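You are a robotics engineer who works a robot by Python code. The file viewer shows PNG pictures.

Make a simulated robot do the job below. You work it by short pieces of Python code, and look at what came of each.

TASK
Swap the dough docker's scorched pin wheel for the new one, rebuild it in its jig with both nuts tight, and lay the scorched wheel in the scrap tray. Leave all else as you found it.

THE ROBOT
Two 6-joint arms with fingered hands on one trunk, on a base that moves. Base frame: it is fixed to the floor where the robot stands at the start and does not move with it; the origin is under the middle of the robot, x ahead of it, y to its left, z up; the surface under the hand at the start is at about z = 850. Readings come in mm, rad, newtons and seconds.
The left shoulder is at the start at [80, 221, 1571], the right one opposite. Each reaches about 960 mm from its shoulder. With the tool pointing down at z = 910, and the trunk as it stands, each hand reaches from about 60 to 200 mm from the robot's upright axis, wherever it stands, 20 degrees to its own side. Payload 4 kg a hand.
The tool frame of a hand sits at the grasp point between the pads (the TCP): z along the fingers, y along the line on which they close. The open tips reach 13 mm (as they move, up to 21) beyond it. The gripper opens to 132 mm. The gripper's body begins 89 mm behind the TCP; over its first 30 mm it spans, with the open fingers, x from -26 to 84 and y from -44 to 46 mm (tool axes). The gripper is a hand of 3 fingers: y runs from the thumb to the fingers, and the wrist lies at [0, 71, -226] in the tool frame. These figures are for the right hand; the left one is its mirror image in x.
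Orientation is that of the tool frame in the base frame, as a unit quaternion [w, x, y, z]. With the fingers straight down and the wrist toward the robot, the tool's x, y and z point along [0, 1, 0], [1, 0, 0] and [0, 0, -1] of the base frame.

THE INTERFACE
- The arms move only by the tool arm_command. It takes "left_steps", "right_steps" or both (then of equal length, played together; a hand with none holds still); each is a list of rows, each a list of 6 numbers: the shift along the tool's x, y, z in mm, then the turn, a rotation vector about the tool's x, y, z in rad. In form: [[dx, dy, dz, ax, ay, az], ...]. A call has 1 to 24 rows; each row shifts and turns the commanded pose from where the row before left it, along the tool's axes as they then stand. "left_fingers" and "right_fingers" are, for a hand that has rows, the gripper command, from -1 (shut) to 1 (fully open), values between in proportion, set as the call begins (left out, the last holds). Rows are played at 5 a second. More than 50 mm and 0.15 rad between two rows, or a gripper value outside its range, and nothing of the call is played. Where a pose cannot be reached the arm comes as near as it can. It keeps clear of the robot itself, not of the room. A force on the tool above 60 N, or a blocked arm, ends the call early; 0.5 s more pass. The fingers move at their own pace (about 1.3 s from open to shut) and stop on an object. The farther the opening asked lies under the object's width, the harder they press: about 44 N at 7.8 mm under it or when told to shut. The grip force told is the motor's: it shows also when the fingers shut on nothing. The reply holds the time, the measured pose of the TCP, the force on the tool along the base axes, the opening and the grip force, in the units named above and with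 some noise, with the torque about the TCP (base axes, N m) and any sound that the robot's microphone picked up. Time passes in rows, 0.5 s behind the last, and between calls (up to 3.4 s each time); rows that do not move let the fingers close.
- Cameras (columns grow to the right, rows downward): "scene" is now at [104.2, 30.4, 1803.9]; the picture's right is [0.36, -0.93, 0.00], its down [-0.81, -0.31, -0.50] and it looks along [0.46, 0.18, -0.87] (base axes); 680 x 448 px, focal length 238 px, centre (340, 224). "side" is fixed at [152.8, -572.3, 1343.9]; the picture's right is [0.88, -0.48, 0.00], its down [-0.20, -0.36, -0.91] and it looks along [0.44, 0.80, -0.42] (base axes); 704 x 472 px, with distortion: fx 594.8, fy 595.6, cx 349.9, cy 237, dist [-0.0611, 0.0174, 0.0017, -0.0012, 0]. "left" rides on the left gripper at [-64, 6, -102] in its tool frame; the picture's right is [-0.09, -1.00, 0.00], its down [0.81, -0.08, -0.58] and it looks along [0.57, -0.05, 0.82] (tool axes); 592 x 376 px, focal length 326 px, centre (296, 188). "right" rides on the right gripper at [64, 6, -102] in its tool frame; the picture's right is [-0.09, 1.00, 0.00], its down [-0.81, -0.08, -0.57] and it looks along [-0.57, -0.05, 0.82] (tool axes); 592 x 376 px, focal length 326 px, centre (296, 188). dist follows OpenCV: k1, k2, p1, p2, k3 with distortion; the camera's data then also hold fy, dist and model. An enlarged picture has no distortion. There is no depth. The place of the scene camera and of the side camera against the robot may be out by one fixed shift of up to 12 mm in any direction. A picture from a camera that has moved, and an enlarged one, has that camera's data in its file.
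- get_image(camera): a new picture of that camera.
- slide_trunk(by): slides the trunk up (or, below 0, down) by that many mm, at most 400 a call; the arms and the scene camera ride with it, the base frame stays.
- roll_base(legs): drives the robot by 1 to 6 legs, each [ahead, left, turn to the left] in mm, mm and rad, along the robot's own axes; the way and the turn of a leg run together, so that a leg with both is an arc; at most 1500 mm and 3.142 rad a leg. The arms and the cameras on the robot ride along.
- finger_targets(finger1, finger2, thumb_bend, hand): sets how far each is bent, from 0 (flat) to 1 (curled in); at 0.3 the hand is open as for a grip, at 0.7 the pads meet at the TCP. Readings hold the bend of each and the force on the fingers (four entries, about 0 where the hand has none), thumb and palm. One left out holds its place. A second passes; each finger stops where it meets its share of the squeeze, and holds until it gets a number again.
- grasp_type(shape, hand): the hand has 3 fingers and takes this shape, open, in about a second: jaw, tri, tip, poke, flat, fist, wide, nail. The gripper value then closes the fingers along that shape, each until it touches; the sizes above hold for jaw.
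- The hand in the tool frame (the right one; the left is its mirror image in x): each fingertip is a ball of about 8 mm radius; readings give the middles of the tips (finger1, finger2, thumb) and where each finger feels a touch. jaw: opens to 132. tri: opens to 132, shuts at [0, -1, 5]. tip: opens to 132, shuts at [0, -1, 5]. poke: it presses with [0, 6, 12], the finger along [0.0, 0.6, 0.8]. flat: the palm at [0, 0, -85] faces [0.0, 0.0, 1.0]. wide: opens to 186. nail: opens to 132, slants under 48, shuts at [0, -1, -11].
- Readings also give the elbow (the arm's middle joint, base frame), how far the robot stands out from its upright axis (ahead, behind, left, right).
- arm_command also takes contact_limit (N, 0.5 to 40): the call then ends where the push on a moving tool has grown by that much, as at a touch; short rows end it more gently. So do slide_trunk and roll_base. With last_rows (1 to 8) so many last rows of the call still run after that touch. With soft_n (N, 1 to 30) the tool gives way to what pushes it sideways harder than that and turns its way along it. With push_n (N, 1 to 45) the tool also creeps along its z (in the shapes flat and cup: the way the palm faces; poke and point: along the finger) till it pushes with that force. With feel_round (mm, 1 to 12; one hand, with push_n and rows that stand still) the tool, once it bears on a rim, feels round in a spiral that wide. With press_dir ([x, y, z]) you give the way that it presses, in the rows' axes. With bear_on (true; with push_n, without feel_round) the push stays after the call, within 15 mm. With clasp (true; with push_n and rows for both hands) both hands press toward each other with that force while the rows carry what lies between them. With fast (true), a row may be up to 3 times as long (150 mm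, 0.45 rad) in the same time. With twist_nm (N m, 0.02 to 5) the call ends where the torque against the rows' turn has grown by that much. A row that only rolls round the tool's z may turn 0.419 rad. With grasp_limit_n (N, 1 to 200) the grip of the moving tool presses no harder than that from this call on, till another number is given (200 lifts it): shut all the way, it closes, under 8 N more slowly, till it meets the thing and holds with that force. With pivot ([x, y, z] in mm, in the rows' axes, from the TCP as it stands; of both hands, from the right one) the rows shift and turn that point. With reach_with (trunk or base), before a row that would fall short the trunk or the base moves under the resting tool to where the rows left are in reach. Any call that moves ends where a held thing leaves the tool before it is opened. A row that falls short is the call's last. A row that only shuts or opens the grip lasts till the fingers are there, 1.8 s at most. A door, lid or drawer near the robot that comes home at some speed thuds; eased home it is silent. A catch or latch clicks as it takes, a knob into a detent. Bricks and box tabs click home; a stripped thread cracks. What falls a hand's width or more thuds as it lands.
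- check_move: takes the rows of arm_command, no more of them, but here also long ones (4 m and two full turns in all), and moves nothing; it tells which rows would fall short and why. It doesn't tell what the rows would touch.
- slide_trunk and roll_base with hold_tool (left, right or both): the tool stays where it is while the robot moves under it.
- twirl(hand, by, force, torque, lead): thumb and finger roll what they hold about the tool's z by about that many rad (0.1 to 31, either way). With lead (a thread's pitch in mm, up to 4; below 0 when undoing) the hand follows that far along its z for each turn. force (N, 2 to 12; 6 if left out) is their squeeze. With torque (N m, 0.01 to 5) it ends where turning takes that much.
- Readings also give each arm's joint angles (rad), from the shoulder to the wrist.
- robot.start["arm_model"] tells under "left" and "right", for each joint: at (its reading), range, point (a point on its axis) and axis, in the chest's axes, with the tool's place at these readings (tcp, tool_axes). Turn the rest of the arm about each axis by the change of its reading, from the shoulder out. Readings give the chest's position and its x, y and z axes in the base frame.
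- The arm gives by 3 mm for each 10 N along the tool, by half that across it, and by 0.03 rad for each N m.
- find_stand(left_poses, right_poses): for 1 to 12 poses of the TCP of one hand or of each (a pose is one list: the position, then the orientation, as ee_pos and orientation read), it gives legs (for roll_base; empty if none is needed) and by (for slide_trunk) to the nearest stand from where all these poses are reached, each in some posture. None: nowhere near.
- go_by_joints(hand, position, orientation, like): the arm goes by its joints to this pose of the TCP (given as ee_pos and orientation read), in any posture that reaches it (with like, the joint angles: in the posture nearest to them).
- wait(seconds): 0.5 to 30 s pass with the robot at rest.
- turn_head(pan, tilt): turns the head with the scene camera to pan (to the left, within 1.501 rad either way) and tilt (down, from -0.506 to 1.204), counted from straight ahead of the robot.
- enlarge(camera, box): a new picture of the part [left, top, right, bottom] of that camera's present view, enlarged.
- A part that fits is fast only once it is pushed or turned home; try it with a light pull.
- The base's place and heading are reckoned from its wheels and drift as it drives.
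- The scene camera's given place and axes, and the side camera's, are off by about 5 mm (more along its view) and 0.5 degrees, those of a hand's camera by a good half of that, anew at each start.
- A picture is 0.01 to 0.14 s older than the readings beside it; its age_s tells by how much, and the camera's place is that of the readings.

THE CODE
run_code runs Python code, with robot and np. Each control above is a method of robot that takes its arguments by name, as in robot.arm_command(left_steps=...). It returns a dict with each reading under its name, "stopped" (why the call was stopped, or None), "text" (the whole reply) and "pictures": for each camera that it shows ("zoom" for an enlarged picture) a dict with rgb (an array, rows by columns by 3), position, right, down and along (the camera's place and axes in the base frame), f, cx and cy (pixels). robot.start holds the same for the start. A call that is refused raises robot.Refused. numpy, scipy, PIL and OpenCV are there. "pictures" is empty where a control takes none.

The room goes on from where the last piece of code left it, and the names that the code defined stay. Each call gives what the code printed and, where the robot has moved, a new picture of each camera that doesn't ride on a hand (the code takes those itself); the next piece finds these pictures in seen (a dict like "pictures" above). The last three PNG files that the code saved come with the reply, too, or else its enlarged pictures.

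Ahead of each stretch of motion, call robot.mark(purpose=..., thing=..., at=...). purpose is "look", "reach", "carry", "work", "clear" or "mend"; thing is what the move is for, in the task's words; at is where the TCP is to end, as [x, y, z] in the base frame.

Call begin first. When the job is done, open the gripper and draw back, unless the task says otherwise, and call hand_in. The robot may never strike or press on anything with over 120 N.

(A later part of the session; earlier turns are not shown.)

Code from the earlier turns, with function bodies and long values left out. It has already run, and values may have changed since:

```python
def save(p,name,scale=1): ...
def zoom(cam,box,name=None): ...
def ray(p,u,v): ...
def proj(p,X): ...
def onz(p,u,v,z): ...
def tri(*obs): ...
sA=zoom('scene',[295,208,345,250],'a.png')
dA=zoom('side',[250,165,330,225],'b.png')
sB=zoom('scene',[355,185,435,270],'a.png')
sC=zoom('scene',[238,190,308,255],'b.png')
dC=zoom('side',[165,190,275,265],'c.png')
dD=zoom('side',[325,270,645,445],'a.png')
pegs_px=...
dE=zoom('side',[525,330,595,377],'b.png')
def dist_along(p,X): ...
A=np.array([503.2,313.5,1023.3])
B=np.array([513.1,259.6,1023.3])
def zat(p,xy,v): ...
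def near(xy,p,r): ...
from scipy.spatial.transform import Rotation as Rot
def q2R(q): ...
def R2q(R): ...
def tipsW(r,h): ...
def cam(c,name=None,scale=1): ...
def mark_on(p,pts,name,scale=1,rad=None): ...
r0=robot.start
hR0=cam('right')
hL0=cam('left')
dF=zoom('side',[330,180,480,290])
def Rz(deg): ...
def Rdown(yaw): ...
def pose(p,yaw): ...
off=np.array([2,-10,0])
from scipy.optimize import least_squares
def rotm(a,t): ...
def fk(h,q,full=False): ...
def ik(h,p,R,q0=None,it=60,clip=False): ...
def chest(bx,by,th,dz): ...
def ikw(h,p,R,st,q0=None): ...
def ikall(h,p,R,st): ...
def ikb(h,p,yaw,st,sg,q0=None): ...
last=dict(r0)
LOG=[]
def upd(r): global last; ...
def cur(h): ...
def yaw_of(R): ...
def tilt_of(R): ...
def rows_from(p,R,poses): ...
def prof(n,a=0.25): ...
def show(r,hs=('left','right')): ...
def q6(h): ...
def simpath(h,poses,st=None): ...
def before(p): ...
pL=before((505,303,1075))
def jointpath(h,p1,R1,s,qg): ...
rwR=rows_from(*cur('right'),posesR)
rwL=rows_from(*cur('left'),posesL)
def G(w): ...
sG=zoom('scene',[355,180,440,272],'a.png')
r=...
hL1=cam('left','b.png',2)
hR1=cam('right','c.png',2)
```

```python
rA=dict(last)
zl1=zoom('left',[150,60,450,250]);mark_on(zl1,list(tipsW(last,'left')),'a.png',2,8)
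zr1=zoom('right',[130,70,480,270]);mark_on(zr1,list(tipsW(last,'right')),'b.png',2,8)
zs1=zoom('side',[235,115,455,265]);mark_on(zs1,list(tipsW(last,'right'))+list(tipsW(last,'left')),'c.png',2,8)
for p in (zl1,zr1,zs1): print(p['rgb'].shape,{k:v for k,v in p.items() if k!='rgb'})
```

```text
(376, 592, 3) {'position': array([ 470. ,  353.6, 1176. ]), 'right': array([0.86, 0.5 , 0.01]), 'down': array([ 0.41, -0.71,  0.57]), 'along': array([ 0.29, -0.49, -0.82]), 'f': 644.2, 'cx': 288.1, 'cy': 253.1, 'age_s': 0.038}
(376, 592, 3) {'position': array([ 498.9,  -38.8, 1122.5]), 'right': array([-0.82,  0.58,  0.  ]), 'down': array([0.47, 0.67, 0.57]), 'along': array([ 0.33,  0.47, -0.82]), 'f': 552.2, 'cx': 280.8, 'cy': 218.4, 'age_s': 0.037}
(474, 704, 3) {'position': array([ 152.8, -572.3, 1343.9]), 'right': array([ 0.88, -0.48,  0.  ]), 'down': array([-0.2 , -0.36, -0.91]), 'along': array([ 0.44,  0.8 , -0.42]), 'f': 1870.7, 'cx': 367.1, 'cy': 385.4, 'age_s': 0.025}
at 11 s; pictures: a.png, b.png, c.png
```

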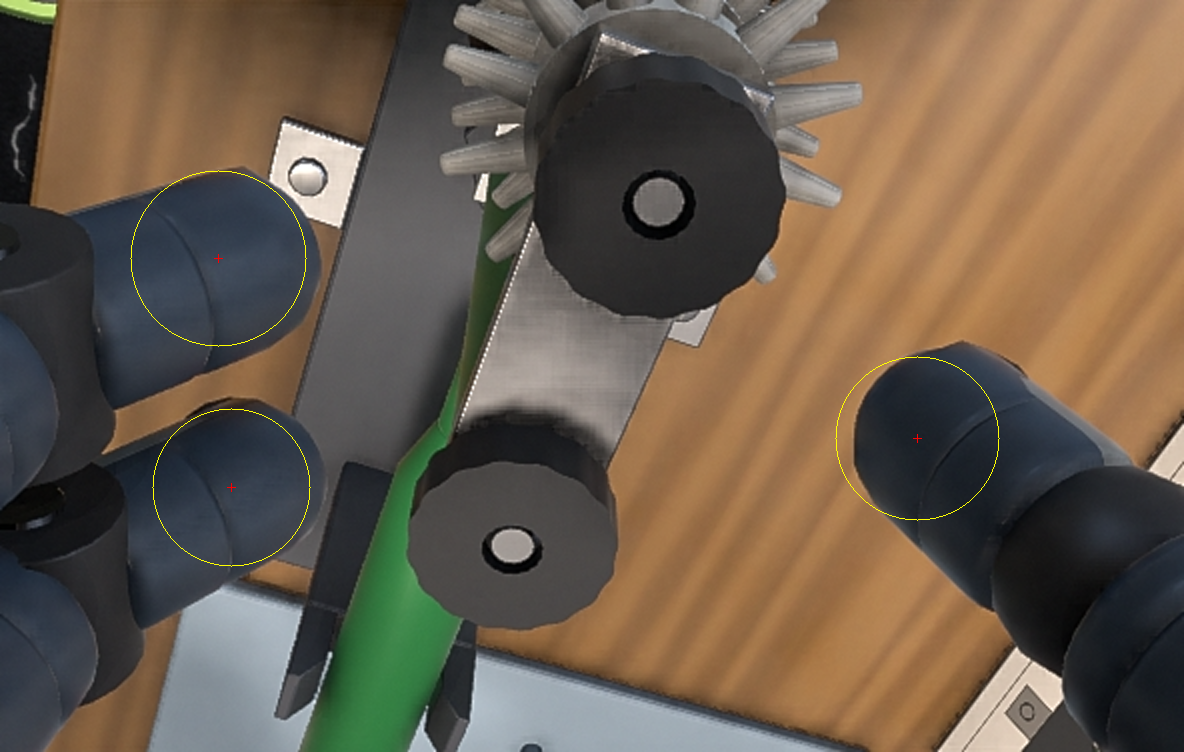

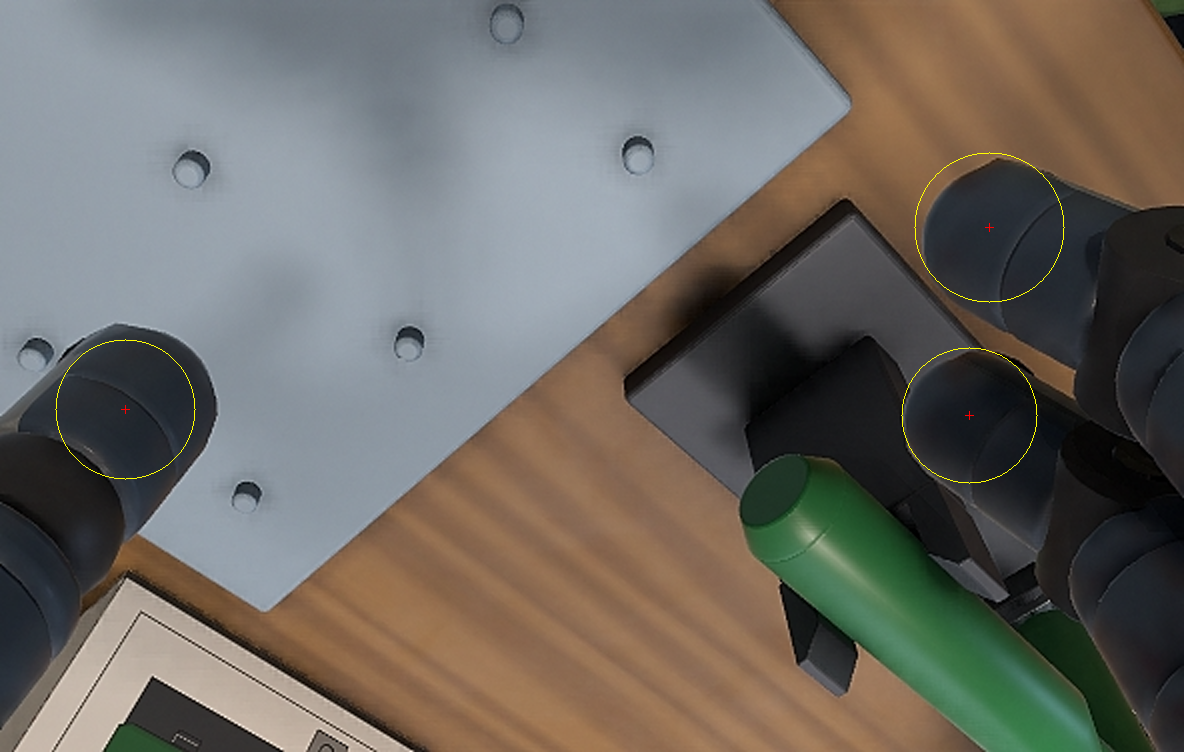

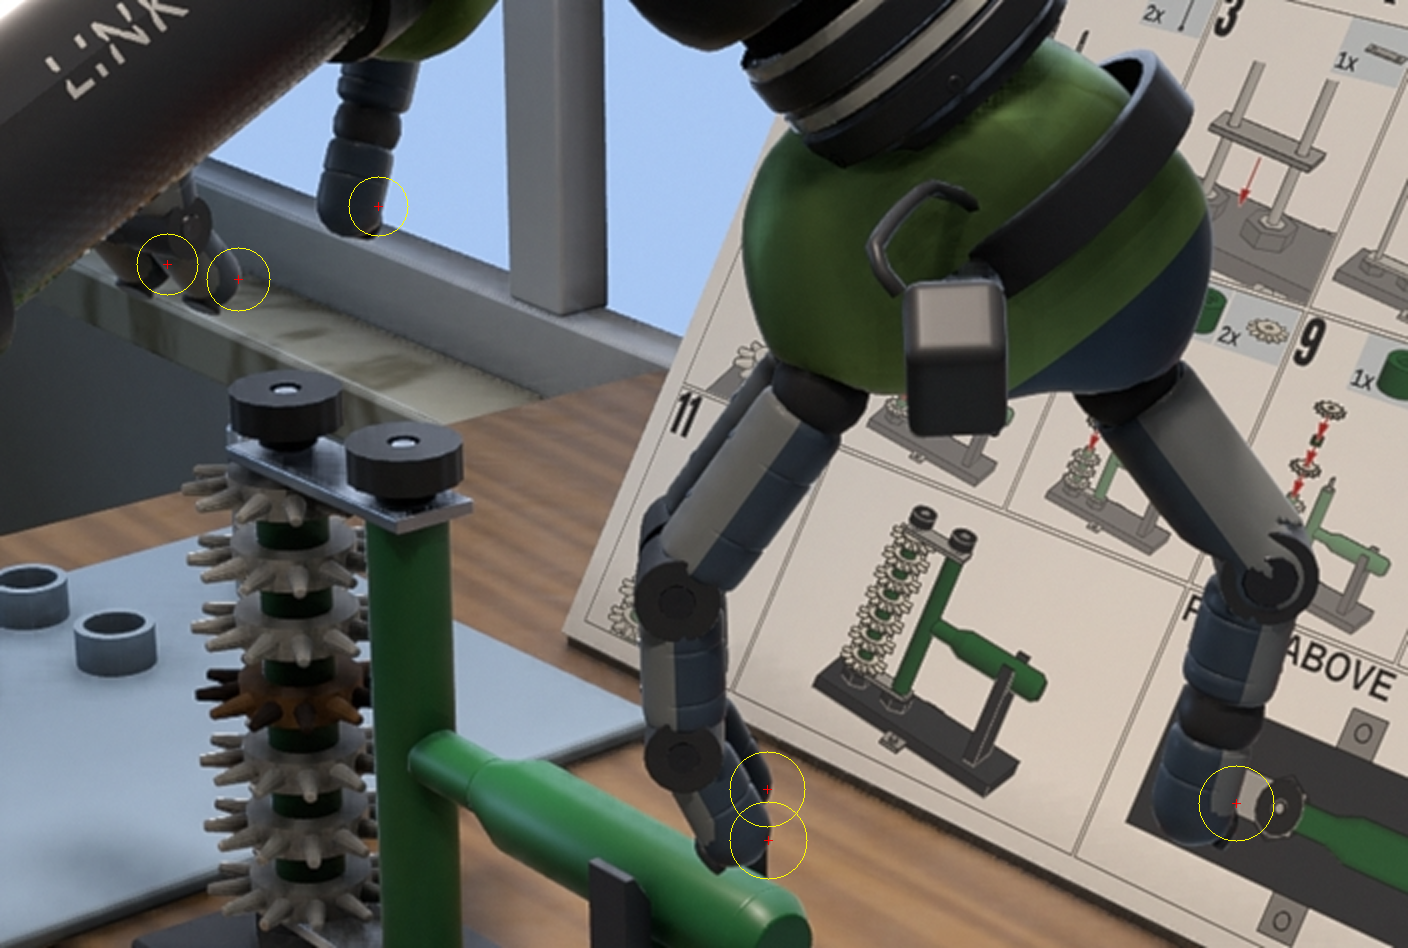

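```python
OBS=[] # (camname, pic, pre_roll, landmark or xyz, u, v, sigma_px)
def ob(c,p,d,sc=1,pre=False,sig=1.0):
    for k,uv in d.items(): OBS.append((c,p,pre,k,uv[0]/sc,uv[1]/sc,sig))
def obx(c,p,X,uv,sc=1,pre=False,sig=3.0): OBS.append((c,p,pre,np.array(X,float),uv[0]/sc,uv[1]/sc,sig))
ob('left',hL1,dict(A=(633,222),B=(560,397),s1=(440,512),s2=(427,552),s3=(415,588),s4=(404,620),s5=(394,651),w1=(569,502),w2=(539,566),w3=(512,619),w4=(670,528),w5=(633,587),w6=(600,638)),2,sig=0.7)
ob('left',zl1,dict(A=(659,202),B=(513,546)),2)
T=tipsW(rA,'left')
for X,uv in zip(T,[(232,260),(245,485),(936,434)]): obx('left',zl1,X,uv,2,sig=3)
for X,uv in zip(T,[(137,264),(208,280),(348,206)]): obx('side',zs1,X,uv,2,sig=2)
ob('right',hR1,dict(s3=(470,43),s2=(560,132),s1=(638,210),w3=(213,91),w2=(373,218),w1=(502,322),w6=(130,227),w5=(280,328),w4=(405,411)),2,sig=0.7)
ob('right',zr1,dict(s2=(506,26),s1=(638,158),w2=(190,172),w1=(409,347),w5=(33,357),w4=(245,500)),2)
T=tipsW(rA,'right')
for X,uv in zip(T,[(998,236),(972,420),(142,400)]): obx('right',zr1,X,uv,2,sig=3)
obx('side',zs1,T[0],(731,835),2,sig=2);obx('side',zs1,T[2],(1192,808),2,sig=2)
ob('right',hR0,dict(s1=(502,61),s2=(544,194),s3=(578,299),s4=(607,387),s5=(630,461),s6=(650,523),w2=(783,217),w3=(799,371),w5=(1005,163)),2,pre=True,sig=1)
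T=tipsW(r0,'right')
for X,uv in zip(T,[(741,416),(811,455),(187,590)]): obx('side',dF,X,uv,1.5,pre=True,sig=3)
ob('side',dD,dict(zip(['s1','s2','s3','s4','s5','s6','w1','w2','w3','w4','w5','w6'],pegs_px[:12])))
ob('side',dA,dict(A=(263,90),B=(410.5,157),pc1=(402,254),pc2=(497,228),pc3=(190,162)),sig=1.5)
ob('side',dC,dict(c1=(466,102),c2=(553,149)),sig=1.5)
ob('side',dE,dict(new=(342,205)),sig=2)
ob('scene',sA,dict(A=(213.5,107.5),B=(362,132),pc1=(394,182),pc2=(406,131),pc3=(179,150)),pre=True,sig=1.5)
ob('scene',sC,dict(c1=(236,169),c2=(314.5,179)),pre=True)
ob('scene',sB,dict(s1=(201,339),w1=(218,255),w4=(229,181),w2=(300,268),s3=(308,356),s4=(362,366)),pre=True)
ob('scene',sG,dict(s3=(297,352),s4=(347,361),s5=(398,369),s6=(449,378),w3=(367,284),w5=(297,202),w6=(371,213),new=(447,223)),pre=True)
CAMS=['side','scene','left','right']
def camfix(c,p,par,pre=False):
    i=CAMS.index(c);x=par[6*i:6*i+6]
    M=np.array([p['right'],p['down'],p['along']],float).T
    pos=np.array(p['position'],float)+M@x[:3];M=M@Rot.from_rotvec(np.radians(x[3:])).as_matrix()
    if pre and c!='side':
        Ro=Rz(par[26]);pos=Ro@(pos-[500,200,0])+[500+par[24],200+par[25],0];M=Ro@M
    q=dict(p);q.update(position=pos,right=M[:,0],down=M[:,1],along=M[:,2]);return q
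LM=dict(A=A+off,B=B+off,pc1=np.array([505,235,1009.]),pc2=np.array([527,239,1009.]),pc3=np.array([490,314,1009.]),c1=np.array([516,584,870.]),c2=np.array([528,531,870.]),new=np.array([735,-128,861.]))
for k,uv in zip(['s1','s2','s3','s4','s5','s6','w1','w2','w3','w4','w5','w6'],pegs_px): LM[k]=onz(dD,*uv,859.5)+off
PAR=np.zeros(27)
PSIG=np.array([12,12,12,.6,.6,.6]*2+[2.5,2.5,2.5,.3,.3,.3]*2+[4,4,.3])
DIRECT=[] # (landmark, xyz, sig3)
def solve(verbose=True):
    global PAR
    names=list(LM)
    def res(x):
        par=x[:27];L={k:x[27+3*i:30+3*i] for i,k in enumerate(names)};out=[par/PSIG];cache={}
        for c,p,pre,k,u,v,sg in OBS:
            if id(p) not in cache: cache[id(p)]=camfix(c,p,par,pre)
            if isinstance(k,str): X=L[k]
            elif pre: X=Rz(par[26])@(k-[500,200,0])+[500+par[24],200+par[25],0]
            else: X=k
            out.append((proj(cache[id(p)],X)-[u,v])/sg)
        zs=np.array([L[k][2] for k in names if k[0] in 'sw' and len(k)==2]);out.append((zs-zs.mean())/0.4)
        out.append([(L['A'][2]-L['B'][2])/0.3,(L['c1'][2]-L['c2'][2])/0.3])
        for k,X,sg in DIRECT: out.append((L[k]-X)/np.array(sg))
        return np.concatenate(out)
    s=least_squares(res,np.r_[PAR,np.concatenate([LM[k] for k in names])],loss='soft_l1')
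    PAR=s.x[:27];C=np.linalg.inv(s.jac.T@s.jac);sd=np.sqrt(np.diag(C))
    for i,k in enumerate(names):
        LM[k]=s.x[27+3*i:30+3*i]
        if verbose: print(k,LM[k],sd[27+3*i:30+3*i])
    print(PAR[:24].reshape(4,6),PAR[24:])
    rr=s.fun[27:27+2*len(OBS)].reshape(-1,2);print('rms',np.sqrt((rr**2).mean()))
    for o,e in zip(OBS,rr):
        if np.abs(e).max()>2: print('  big',o[0],o[3],e)
solve()
print(np.linalg.norm(LM['A']-LM['B']),np.degrees(np.arctan2(*(LM['A']-LM['B'])[[1,0]])))
```

```text
A [ 511.14  306.05 1025.52] [0.84 0.73 0.68]
B [ 519.18  251.52 1025.54] [0.49 0.7  0.65]
pc1 [ 510.36  236.32 1011.41] [0.79 1.23 0.78]
pc2 [ 533.28  240.47 1011.4 ] [0.7  1.07 0.75]
pc3 [ 496.84  316.31 1008.5 ] [0.86 1.34 0.89]
c1 [526.12 590.49 870.78] [2.15 4.24 2.48]
c2 [537.58 536.38 870.75] [2.04 3.78 2.47]
new [ 732.71 -132.42  868.48] [1.68 1.41 1.5 ]
s1 [541.55  52.33 864.31] [0.67 0.7  1.01]
s2 [549.45   8.72 864.48] [0.69 0.71 1.04]
s3 [557.3  -34.32 864.33] [0.76 0.77 1.01]
s4 [564.9  -77.75 864.33] [0.94 0.94 1.02]
s5 [ 572.6  -121.25  864.66] [1.05 1.07 1.12]
s6 [ 580.41 -164.5   864.26] [1.14 1.14 1.04]
w1 [622.27  62.39 863.68] [0.91 0.86 1.14]
w2 [634.4   -7.27 863.72] [0.9  0.84 1.11]
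w3 [646.35 -76.52 864.07] [1.01 1.   1.03]
w4 [696.31  75.11 863.99] [1.19 1.06 1.06]
w5 [708.59   5.81 863.94] [1.13 0.99 1.07]
w6 [720.46 -63.04 863.99] [1.31 1.15 1.06]
[[  3.38   0.64  -7.07   0.03   0.32   0.07]
 [  6.97   5.57 -11.11   0.48   0.18   0.28]
 [ -7.62   0.66   2.05   0.07   2.18   3.89]
 [ -1.73  -0.69  -1.69  -0.4    0.23  -0.39]] [ 2.3  -0.3  -0.12]
rms 2.5487154773368803
  big left s1 [  1.83 -19.62]
  big left s2 [  2.21 -15.09]
  big left s3 [  2.96 -11.6 ]
  big left s4 [ 3.36 -7.75]
  big left s5 [ 3.73 -5.24]
  big left w1 [-5.15  5.4 ]
  big left w2 [-3.87  6.9 ]
  big left w3 [-1.86  9.5 ]
  big left w4 [-4.35  0.17]
  big left w5 [-2.49  2.31]
  big left w6 [-0.21  3.83]
  big left [ 477.26  273.6  1068.73] [0.72 2.73]
  big left [ 532.6   313.21 1069.86] [ 1.   -4.75]
  big side A [ 2.98 -0.55]
55.11815651249471 98.39252940752604
at 11 s; pictures: none, as the robot has not moved
```

```python
for i in range(2,7):
    o=list(OBS[i]);o[3]='s%d'%(int(o[3][1])+1);OBS[i]=tuple(o)
PAR[:]=0
solve()
print(np.linalg.norm(LM['A']-LM['B']),np.degrees(np.arctan2(*(LM['A']-LM['B'])[[1,0]])))
```

```text
A [ 508.74  305.53 1025.66] [0.39 0.48 0.58]
B [ 518.4   250.68 1025.82] [0.35 0.48 0.52]
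pc1 [ 509.4   235.95 1011.41] [0.7  1.09 0.72]
pc2 [ 532.31  240.11 1011.35] [0.63 0.97 0.7 ]
pc3 [ 495.58  315.67 1008.63] [0.72 1.14 0.81]
c1 [523.72 588.72 871.08] [1.77 3.74 2.24]
c2 [535.3  534.79 871.04] [1.69 3.32 2.23]
new [ 732.98 -132.57  867.27] [1.55 1.35 1.44]
s1 [541.3   52.4  863.28] [0.61 0.65 0.93]
s2 [549.23   8.83 863.34] [0.62 0.67 0.93]
s3 [557.09 -34.38 863.3 ] [0.7  0.75 0.92]
s4 [564.84 -77.75 863.3 ] [0.84 0.91 0.93]
s5 [ 572.67 -121.17  863.45] [0.93 1.05 0.97]
s6 [ 580.28 -164.9   863.42] [1.   1.1  0.98]
w1 [621.52  61.84 863.15] [0.73 0.75 0.95]
w2 [633.94  -7.61 863.11] [0.77 0.79 0.97]
w3 [645.94 -76.89 863.31] [0.89 0.95 0.96]
w4 [695.46  74.54 863.19] [0.94 0.89 0.97]
w5 [708.11   5.43 863.18] [0.95 0.9  0.98]
w6 [719.98 -63.51 863.27] [1.12 1.06 0.98]
[[ 4.94 -0.55 -9.24 -0.08  0.19  0.15]
 [ 6.38  3.69 -9.98  0.33  0.21  0.17]
 [-1.27 -0.89  1.07 -0.51 -0.17  0.09]
 [-1.55 -0.46 -1.09 -0.21  0.21 -0.31]] [ 1.87 -0.57 -0.12]
rms 0.4576678646630819
  big side [ 579.33  -10.83 1018.19] [ 0.28 -2.3 ]
55.70139355482734 99.99385680454995
at 11 s; pictures: none, as the robot has not moved
```

```python
def line(p0,R0_,p1,R1,n=None,v=30,w=0.11,a=0.3):
    p0=np.array(p0,float);p1=np.array(p1,float)
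    rv=Rot.from_matrix(R1@R0_.T).as_rotvec()
    if n is None: n=int(max(2,np.ceil(max(np.linalg.norm(p1-p0)/v,np.linalg.norm(rv)/w)/(1-a))))
    return [(p0+(p1-p0)*x,Rot.from_rotvec(rv*x).as_matrix()@R0_) for x in prof(n,a)]
def play(h,poses,w=None,quiet=False,**kw):
    a={h+'_steps':rows_from(*cur(h),poses)}
    if w is not None: a[h+'_fingers']=G(w)
    r=upd(robot.arm_command(**a,**kw))
    if not quiet: show(r,(h,))
    return r
def rowsdo(h,rows,w=None,quiet=False,**kw):
    a={h+'_steps':[[float(x) for x in r_] for r_ in rows]}
    if w is not None: a[h+'_fingers']=G(w)
    r=upd(robot.arm_command(**a,**kw))
    if not quiet: show(r,(h,))
    return r
def goto(h,p,yaw,w=None,n=None,v=30,**kw):
    R=Rdown(yaw) if np.isscalar(yaw) else yaw
    return play(h,line(*cur(h),p,R,n=n,v=v),w,**kw)
def tcp_for(c,yaw,yc,z,xc=0): 
    p=np.array([c[0],c[1],z],float)-Rdown(yaw)@np.array([xc,yc,0]);return p
def mk(purpose,thing,at): robot.mark(purpose=purpose,thing=thing,at=[round(float(x),1) for x in at])
Z6=[0,0,0,0,0,0]
p=tcp_for(LM['A'],200,1.15,1026.2)
mk('reach','thumb nut on the wheel axle',p)
p0,R_=cur('left')
s_=prof(7,0.35);sx=np.minimum(1,s_*1.5)
poses=[(np.r_[p0[:2]+(p[:2]-p0[:2])*a,p0[2]+(p[2]-p0[2])*b],Rdown(205-5*a)) for a,b in zip(sx,s_)]
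r=play('left',poses,w=42)
hL2=zoom('left',[150,90,450,280]);mark_on(camfix('left',hL2,PAR),list(tipsW(last,'left'))+[LM['A'],LM['B']],'a.png',2,8)
zs2=zoom('side',[240,150,330,215]);mark_on(camfix('side',zs2,PAR),list(tipsW(last,'left')),'b.png',1.5,8)
```

```text
t 12.6 stopped: None
left pos [511.4, 305.8, 1026.7] yaw 200.0 tilt [-0.03  0.16] F [0.8, 0.8, -0.3] T [0.02, 0.01, -0.01] w 41.8 gf 0.0 tip
   tips [[-11.7, 27.8, 5.3], [11.9, 27.8, 6.2], [0.0, -30.3, 3.9]] ff [0.0, 0.0, 0.0, 0.0, 0.0, 0.0] q [-0.546, -0.101, 0.0, 2.098, -0.44, -1.447, -2.499]
{"left joints allow a turn about the tool's z of": [0.349, -0.873]}
at 13 s; pictures: scene, side, a.png, b.png
```

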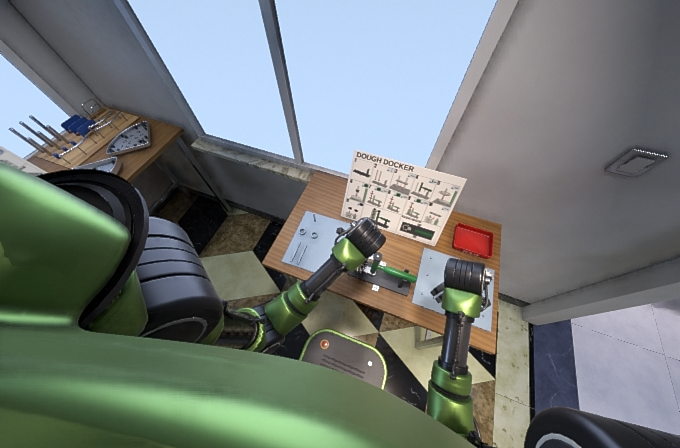

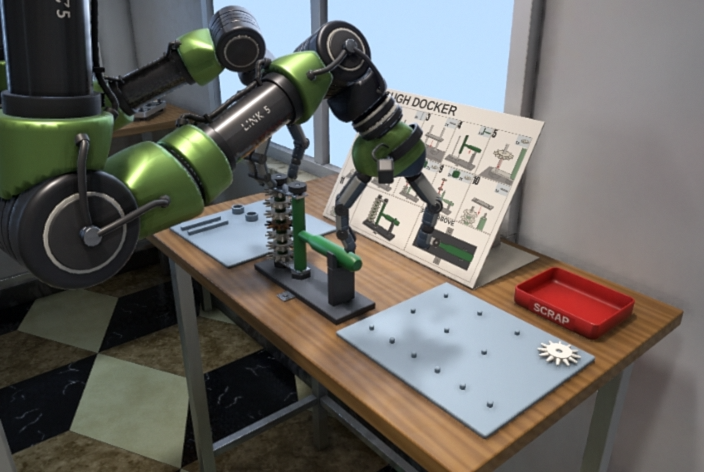

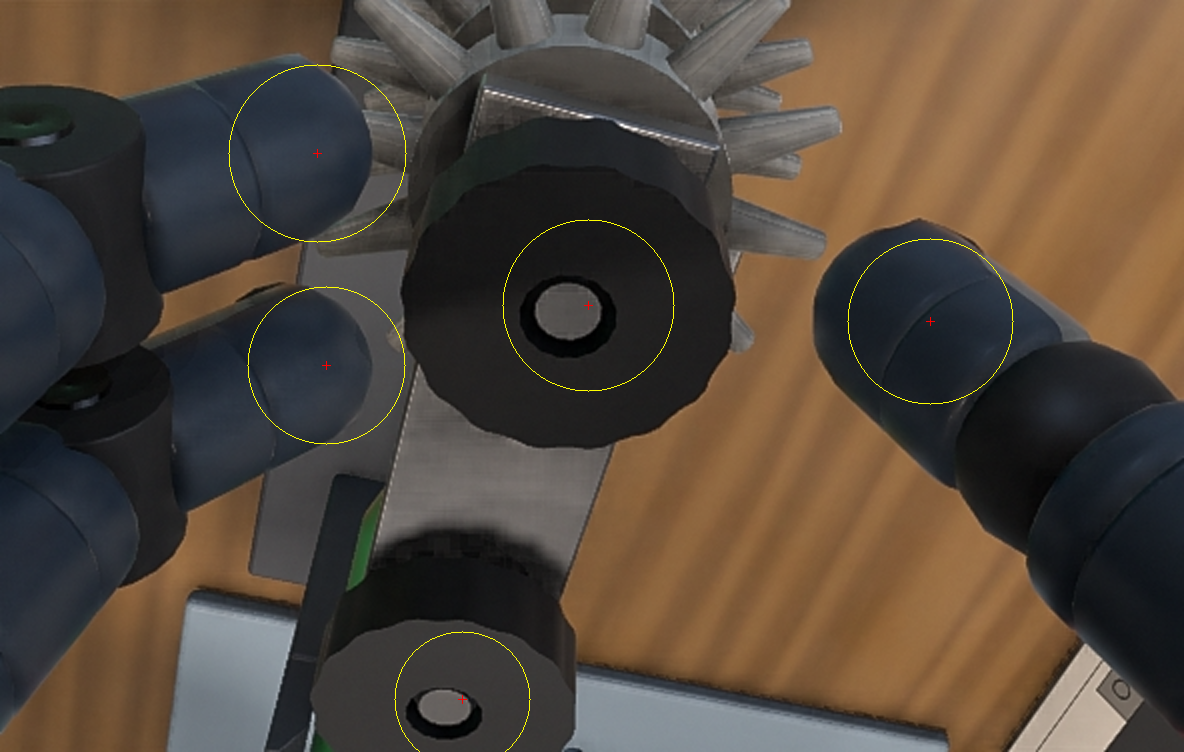

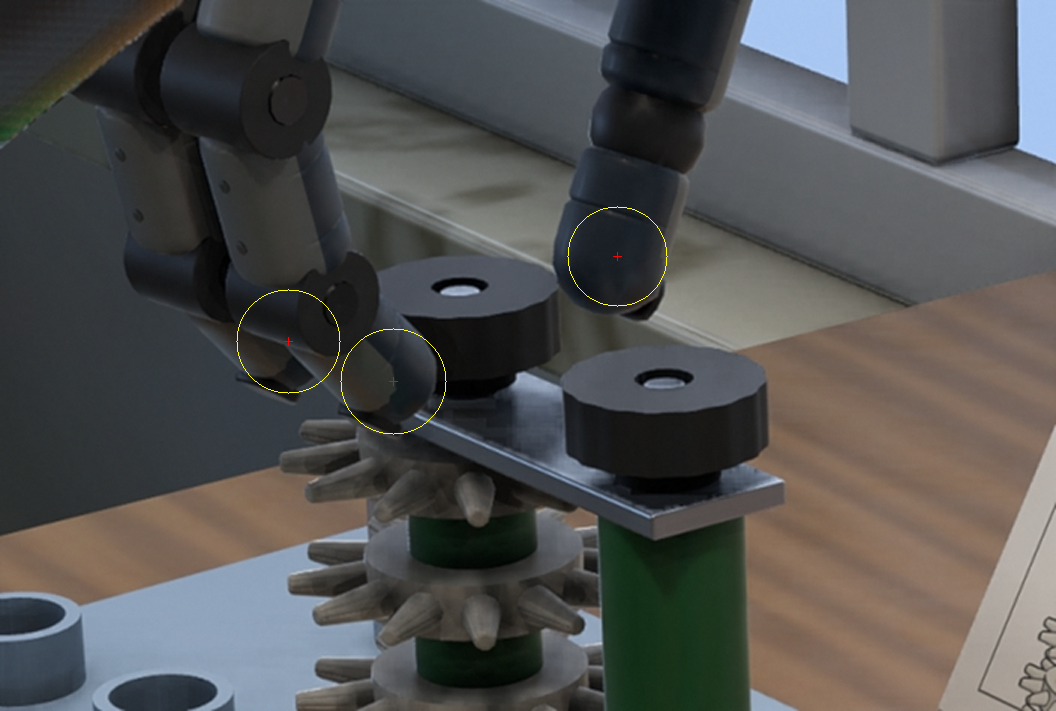

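```python
def tool_from_cam(h,p):
    Mt=CT[h][1];M=np.array([p['right'],p['down'],p['along']],float).T
    R=M@Mt.T;U,_,Vt=np.linalg.svd(R);R=U@Vt
    return np.array(p['position'])-R@CT[h][0],R
CT={}
for h,p in (('left',hL0),('right',hR0)):
    R=q2R(r0[h+'_orientation']);CT[h]=(R.T@(np.array(p['position'])-r0[h+'_ee_pos']),R.T@np.array([p['right'],p['down'],p['along']]).T)
    print(h,CT[h][0]);print(np.round(CT[h][1],4).tolist())
for h,p in (('left',hL1),('left',zl1),('right',hR1),('right',zr1)):
    pp,R=tool_from_cam(h,p);print(h,pp,yaw_of(R),tilt_of(R),rA[h+'_ee_pos'])
pp,R=tool_from_cam('left',hL2);print(pp,yaw_of(R),tilt_of(R),last['left_ee_pos'])
for i in range(4):
    p=cam('left');pp,R=tool_from_cam('left',p);print(pp,yaw_of(R),tilt_of(R),p['age_s'])
```

```text
left [ -64.68    6.9  -100.62]
[[-0.0943, 0.8133, 0.5743], [-0.9956, -0.077, -0.0545], [-0.0001, -0.5768, 0.8169]]
right [  63.16    6.06 -101.7 ]
[[-0.091, -0.8148, -0.5725], [0.9959, -0.0742, -0.0525], [0.0003, -0.5748, 0.8183]]
left [ 503.82  298.39 1075.19] 204.91599001475436 [0.18 0.31] [502.0, 298.6, 1073.7]
left [ 503.82  298.39 1075.19] 204.91599001475436 [0.18 0.31] [502.0, 298.6, 1073.7]
right [ 535.7    12.86 1020.79] 149.92894893116994 [-0.05  0.02] [536.9, 13.9, 1021.2]
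right [ 535.7    12.86 1020.79] 149.92894893116994 [-0.05  0.02] [536.9, 13.9, 1021.2]
[ 510.77  304.36 1027.44] 199.69005557065196 [-0.29  0.19] [511.4, 305.8, 1026.7]
[ 510.77  304.36 1027.44] 199.69005557065196 [-0.29  0.19] 0.043
[ 510.77  304.36 1027.44] 199.69005557065196 [-0.29  0.19] 0.043
[ 510.77  304.36 1027.44] 199.69005557065196 [-0.29  0.19] 0.043
[ 510.77  304.36 1027.44] 199.69005557065196 [-0.29  0.19] 0.043
at 13 s; pictures: none, as the robot has not moved
```

```python
mk('work','thumb nut on the wheel axle',cur('left')[0])
r=rowsdo('left',[Z6]*3,w=0,grasp_limit_n=200);print(r['text'])
hL3=zoom('left',[150,90,450,280]);save(hL3,'a.png',2)
for i,l in enumerate(LOG): print(l['time_s'],l['right_ee_pos'],l['left_ee_pos'],l['chest position'])
```

```text
t 15.0 stopped: None
left pos [511.1, 306.1, 1026.5] yaw 199.8 tilt [-0.41  0.01] F [-0.8, -0.4, 0.1] T [-0.08, 0.12, 0.0] w 23.7 gf 43.8 tip
   tips [[-12.3, 17.4, 5.1], [11.6, 18.3, 4.2], [0.5, -16.8, 2.1]] ff [22.2, 21.0, 0.0, 0.0, 39.3, 0.0] q [-0.543, -0.101, 0.0, 2.096, -0.436, -1.449, -2.501]
{'left_mean force': [-0.46, -0.13, 0.19], 'left_touch': [[-9.2, 14.2, 3.5], [8.3, 13.2, 3.8], [-0.2, -11.6, 3.0]], 'right_mean force': [0.22, 0.06, -0.01], "left joints allow a turn about the tool's z of": [0.349, -0.873]}
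time_s: 15.0
left_ee_pos: [511.1, 306.1, 1026.5]
left_orientation: [0.002, 0.818, -0.575, -0.003]
left_ft_force: [-0.8, -0.4, 0.1]
left_mean force: [-0.46, -0.13, 0.19]
left_torque: [-0.08, 0.12, 0.0]
left_width: 23.7
left_finger_force: 43.8
left_shape: tip
left_bend: [0.64, 0.64, 0.63]
left_finger forces: [22.2, 21.0, 0.0, 0.0, 39.3, 0.0]
left_fingertips: [[-12.3, 17.4, 5.1], [11.6, 18.3, 4.2], [0.5, -16.8, 2.1]]
left_touch: [[-9.2, 14.2, 3.5], [8.3, 13.2, 3.8], [-0.2, -11.6, 3.0]]
left_joint angles: [-0.543, -0.101, 0.0, 2.096, -0.436, -1.449, -2.501]
left_elbow: [138.7, 399.9, 1147.9]
right_ee_pos: [537.4, 13.4, 1021.3]
right_orientation: [0.0, -0.499, 0.867, -0.001]
right_ft_force: [0.3, -0.5, 0.5]
right_mean force: [0.22, 0.06, -0.01]
right_torque: [-0.03, 0.06, 0.0]
right_width: 80.5
right_finger_force: 0.1
right_shape: jaw
right_bend: [0.46, 0.46, 0.46]
right_finger forces: [0.1, 0.1, 0.0, 0.0, 0.0, 0.0]
right_fingertips: [[12.0, 46.9, 6.5], [-11.9, 47.5, 6.2], [0.2, -49.1, 3.1]]
right_joint angles: [-0.141, -0.258, 0.0, 2.222, -0.504, -1.468, -2.374]
right_elbow: [157.3, -54.0, 1153.7]
left joints allow a turn about the tool's z of: [0.349, -0.873]
trunk travel left (down, up): [-774.0, 66.0]
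robot x, y, heading: [100.3, 168.5, 0.177]
stands out: [495.0, 290.0, 319.0, 302.0]
chest position: [99.9, 166.9, 1523.2]
chest axes: [[0.9841, 0.1778, -0.0013], [-0.1778, 0.9841, 0.0003], [0.0014, 0.0, 1.0]]
head pan, tilt: [0.367, 1.047]
0.9 [567.1, 23.7, 986.3] [284.5, 728.7, 1037.6] [3.7, 3.4, 1571.6]
7.0 [404.4, -228.3, 1070.1] [420.6, 57.3, 1124.4] [1.7, -0.2, 1569.7]
9.5 [537.1, 12.9, 1070.9] [501.9, 296.8, 1124.6] [101.5, 164.6, 1570.0]
10.8 [536.9, 13.9, 1021.2] [502.0, 298.6, 1073.7] [99.6, 166.7, 1523.2]
12.6 [537.4, 13.4, 1021.3] [511.4, 305.8, 1026.7] [99.8, 166.9, 1523.2]
15.0 [537.4, 13.4, 1021.3] [511.1, 306.1, 1026.5] [99.9, 166.9, 1523.2]
at 15 s; pictures: scene, side, a.png
```

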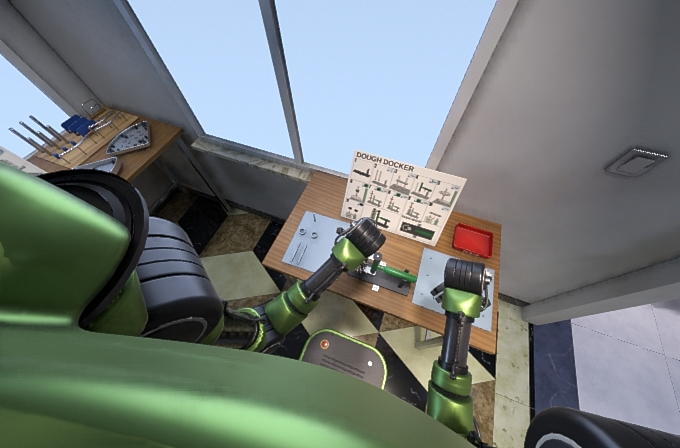

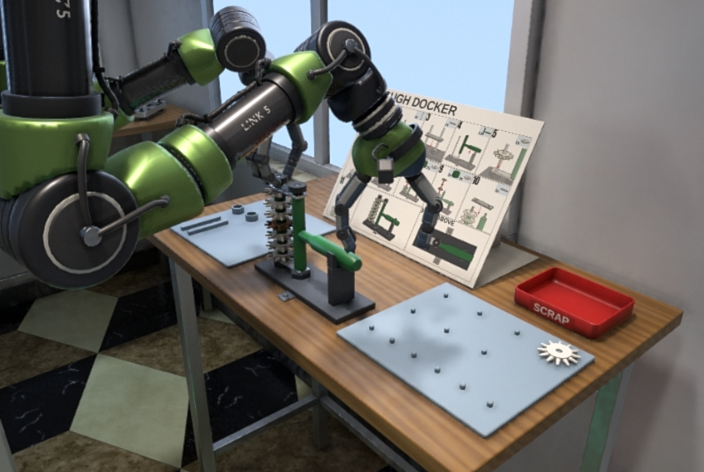

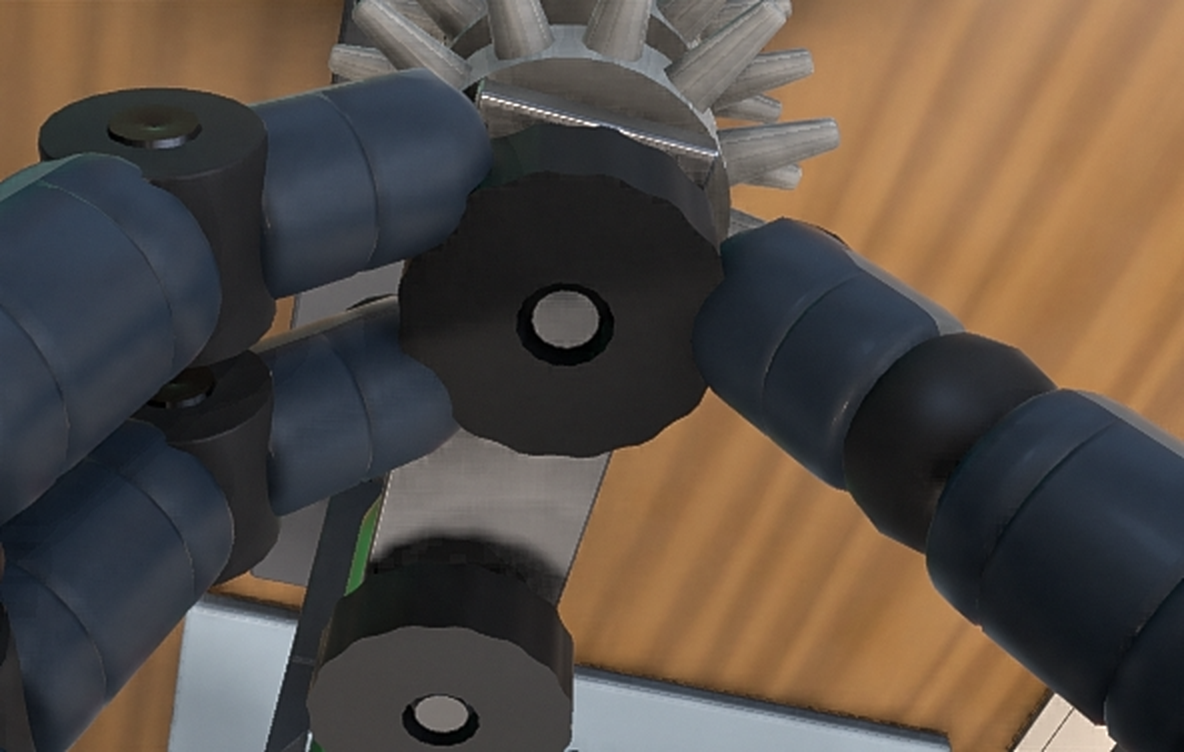

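```python
mk('work','thumb nut on the wheel axle',cur('left')[0])
prev=0
for i in range(6):
    r=rowsdo('left',[[0,0,0,0,0,-0.04]],pivot=[-0.4,2.7,0],quiet=True)
    tz=r['left_torque'][2]
    print(r['time_s'],r['stopped'],'yaw %.2f'%yaw_of(cur('left')[1]),r['left_torque'],r['left_ft_force'],r['left_fingertips'],[k for k in r if 'sound' in k or 'heard' in k])
    if r['stopped'] or abs(tz)>1.5 or (i>0 and abs(tz)<abs(prev)+0.02): break
    prev=tz
hL4=zoom('left',[150,90,450,280]);save(hL4,'a.png',2)
```

```text
15.8 None yaw 202.33 [-0.07, 0.15, -0.01] [-0.5, -0.5, -0.5] [[-12.2, 17.9, 3.9], [11.6, 18.3, 4.2], [0.5, -16.8, 2.1]] []
16.5 None yaw 204.50 [-0.05, 0.13, -0.03] [-1.3, -0.3, -1.2] [[-12.2, 17.9, 3.9], [11.6, 18.3, 4.2], [0.5, -16.8, 2.1]] []
17.3 None yaw 206.66 [-0.1, 0.13, -0.04] [-1.7, -1.7, -0.8] [[-12.2, 17.9, 3.9], [11.6, 18.3, 4.2], [0.5, -16.8, 2.1]] []
at 17 s; pictures: scene, side, a.png
```

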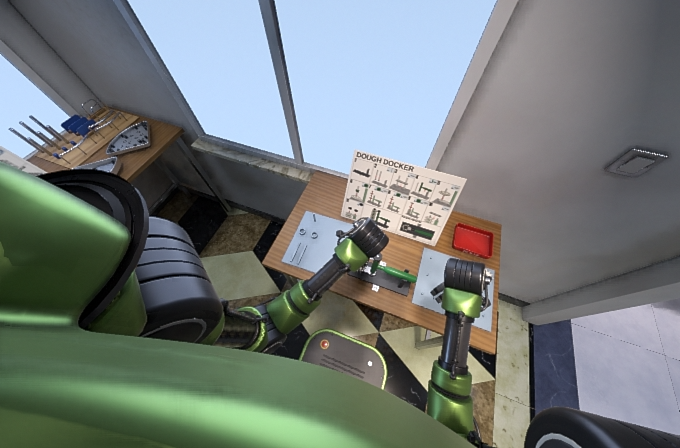

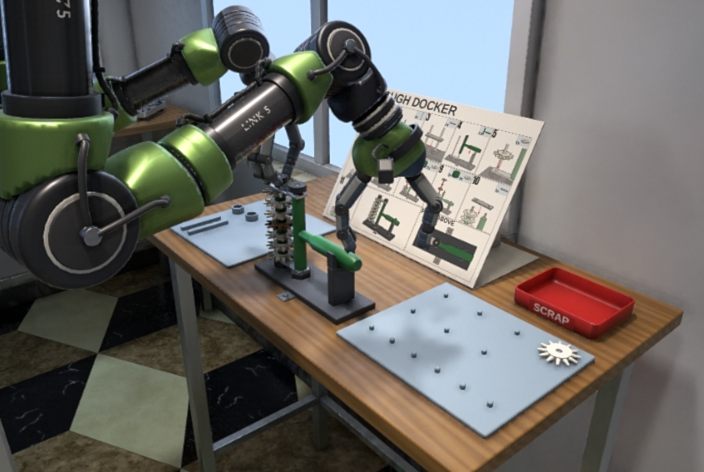

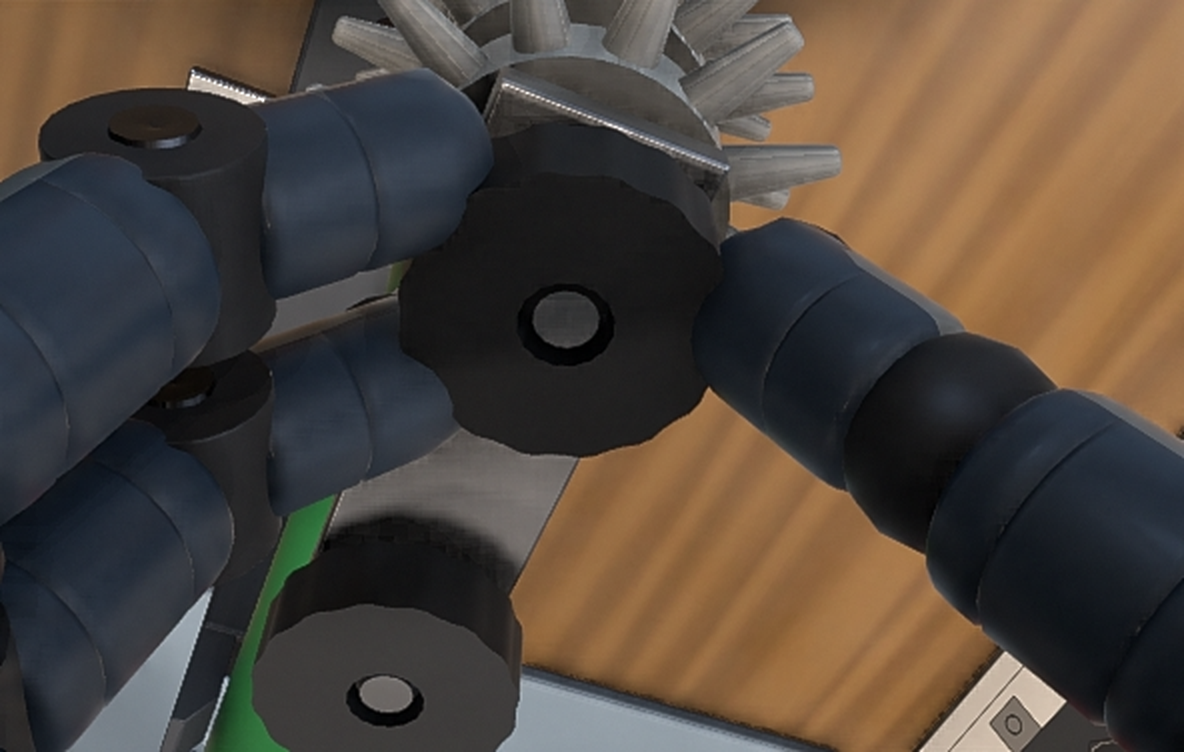

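```python
mk('work','thumb nut on the wheel axle',cur('left')[0]+[0,0,2.5])
r=upd(robot.twirl(hand='left',by=-12.57,lead=-1.25,force=10));show(r,('left',));print(r['text'][:600])
hL5=zoom('left',[150,90,450,280]);save(hL5,'a.png',2)
zs3=zoom('side',[240,150,330,215]);save(zs3,'b.png',1.5)
```

```text
Traceback (most recent call last):
  File "code25", line 3, in <module>
    r=upd(robot.twirl(hand='left',by=-12.57,lead=-1.25,force=10));show(r,('left',));print(r['text'][:600])
          ~~~~~~~~~~~^^^^^^^^^^^^^^^^^^^^^^^^^^^^^^^^^^^^^^^^^^^
Refused: the controller broke the call off; the robot may have moved
at 74 s; pictures: scene, side
```

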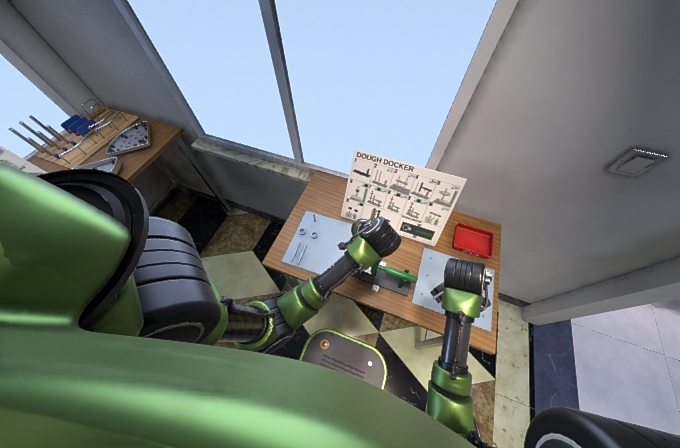

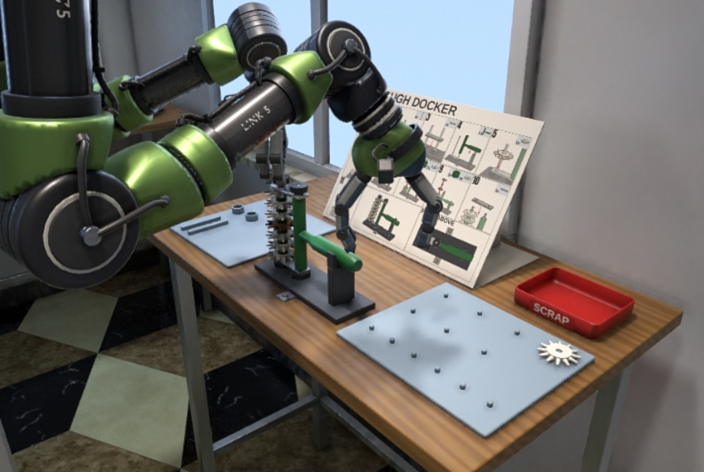

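```python
r=upd(robot.wait(seconds=0.5));show(r,('left',));print(r['text'])
hL5=zoom('left',[150,90,450,280]);save(hL5,'a.png',2)
zs3=zoom('side',[240,150,330,215]);save(zs3,'b.png',1.5)
```

```text
t 74.9 stopped: None
left pos [504.4, 306.6, 1028.4] yaw 235.2 tilt [-0.09 -1.05] F [-1.3, 5.8, -1.0] T [-0.16, 0.09, 0.05] w 20.6 gf 44.1 tip
   tips [[-12.4, -7.5, -4.4], [12.6, 21.1, 5.0], [0.0, -16.2, 0.4]] ff [0.0, 26.6, 0.1, 0.1, 32.6, 0.0] q [-0.604, -0.023, 0.0, 2.025, -0.688, -1.785, -1.976]
{'left_mean force': [-0.27, 2.69, -1.9], 'left_touch': [None, [11.4, 15.9, 5.8], [1.9, -11.0, 1.2]], 'right_mean force': [-0.04, -0.24, 0.09]}
time_s: 74.9
left_ee_pos: [504.4, 306.6, 1028.4]
left_orientation: [0.009, 0.954, -0.299, 0.002]
left_ft_force: [-1.3, 5.8, -1.0]
left_mean force: [-0.27, 2.69, -1.9]
left_torque: [-0.16, 0.09, 0.05]
left_width: 20.6
left_finger_force: 44.1
left_shape: tip
left_bend: [0.78, 0.62, 0.63]
left_finger forces: [0.0, 26.6, 0.1, 0.1, 32.6, 0.0]
left_fingertips: [[-12.4, -7.5, -4.4], [12.6, 21.1, 5.0], [0.0, -16.2, 0.4]]
left_touch: [-, [11.4, 15.9, 5.8], [1.9, -11.0, 1.2]]
left_joint angles: [-0.604, -0.023, 0.0, 2.025, -0.688, -1.785, -1.976]
left_elbow: [164.5, 387.8, 1146.9]
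right_ee_pos: [537.1, 14.6, 1020.5]
right_orientation: [0.0, -0.5, 0.866, -0.001]
right_ft_force: [-1.2, -0.7, 0.4]
right_mean force: [-0.04, -0.24, 0.09]
right_torque: [0.03, 0.03, -0.04]
right_width: 80.5
right_finger_force: 0.0
right_shape: jaw
right_bend: [0.46, 0.46, 0.46]
right_finger forces: [0.0, 0.0, 0.0, 0.0, 0.0, 0.0]
right_fingertips: [[12.0, 46.9, 6.5], [-11.9, 47.5, 6.2], [0.2, -49.1, 3.1]]
right_joint angles: [-0.141, -0.258, 0.0, 2.222, -0.504, -1.468, -2.374]
right_elbow: [157.3, -54.0, 1153.7]
trunk travel left (down, up): [-776.0, 64.0]
robot x, y, heading: [100.3, 168.5, 0.179]
stands out: [477.0, 290.0, 321.0, 301.0]
chest position: [101.1, 167.9, 1522.1]
chest axes: [[0.984, 0.1781, -0.0014], [-0.1781, 0.984, -0.0004], [0.0013, 0.0007, 1.0]]
head pan, tilt: [0.367, 1.047]
at 75 s; pictures: scene, side, a.png, b.png
```

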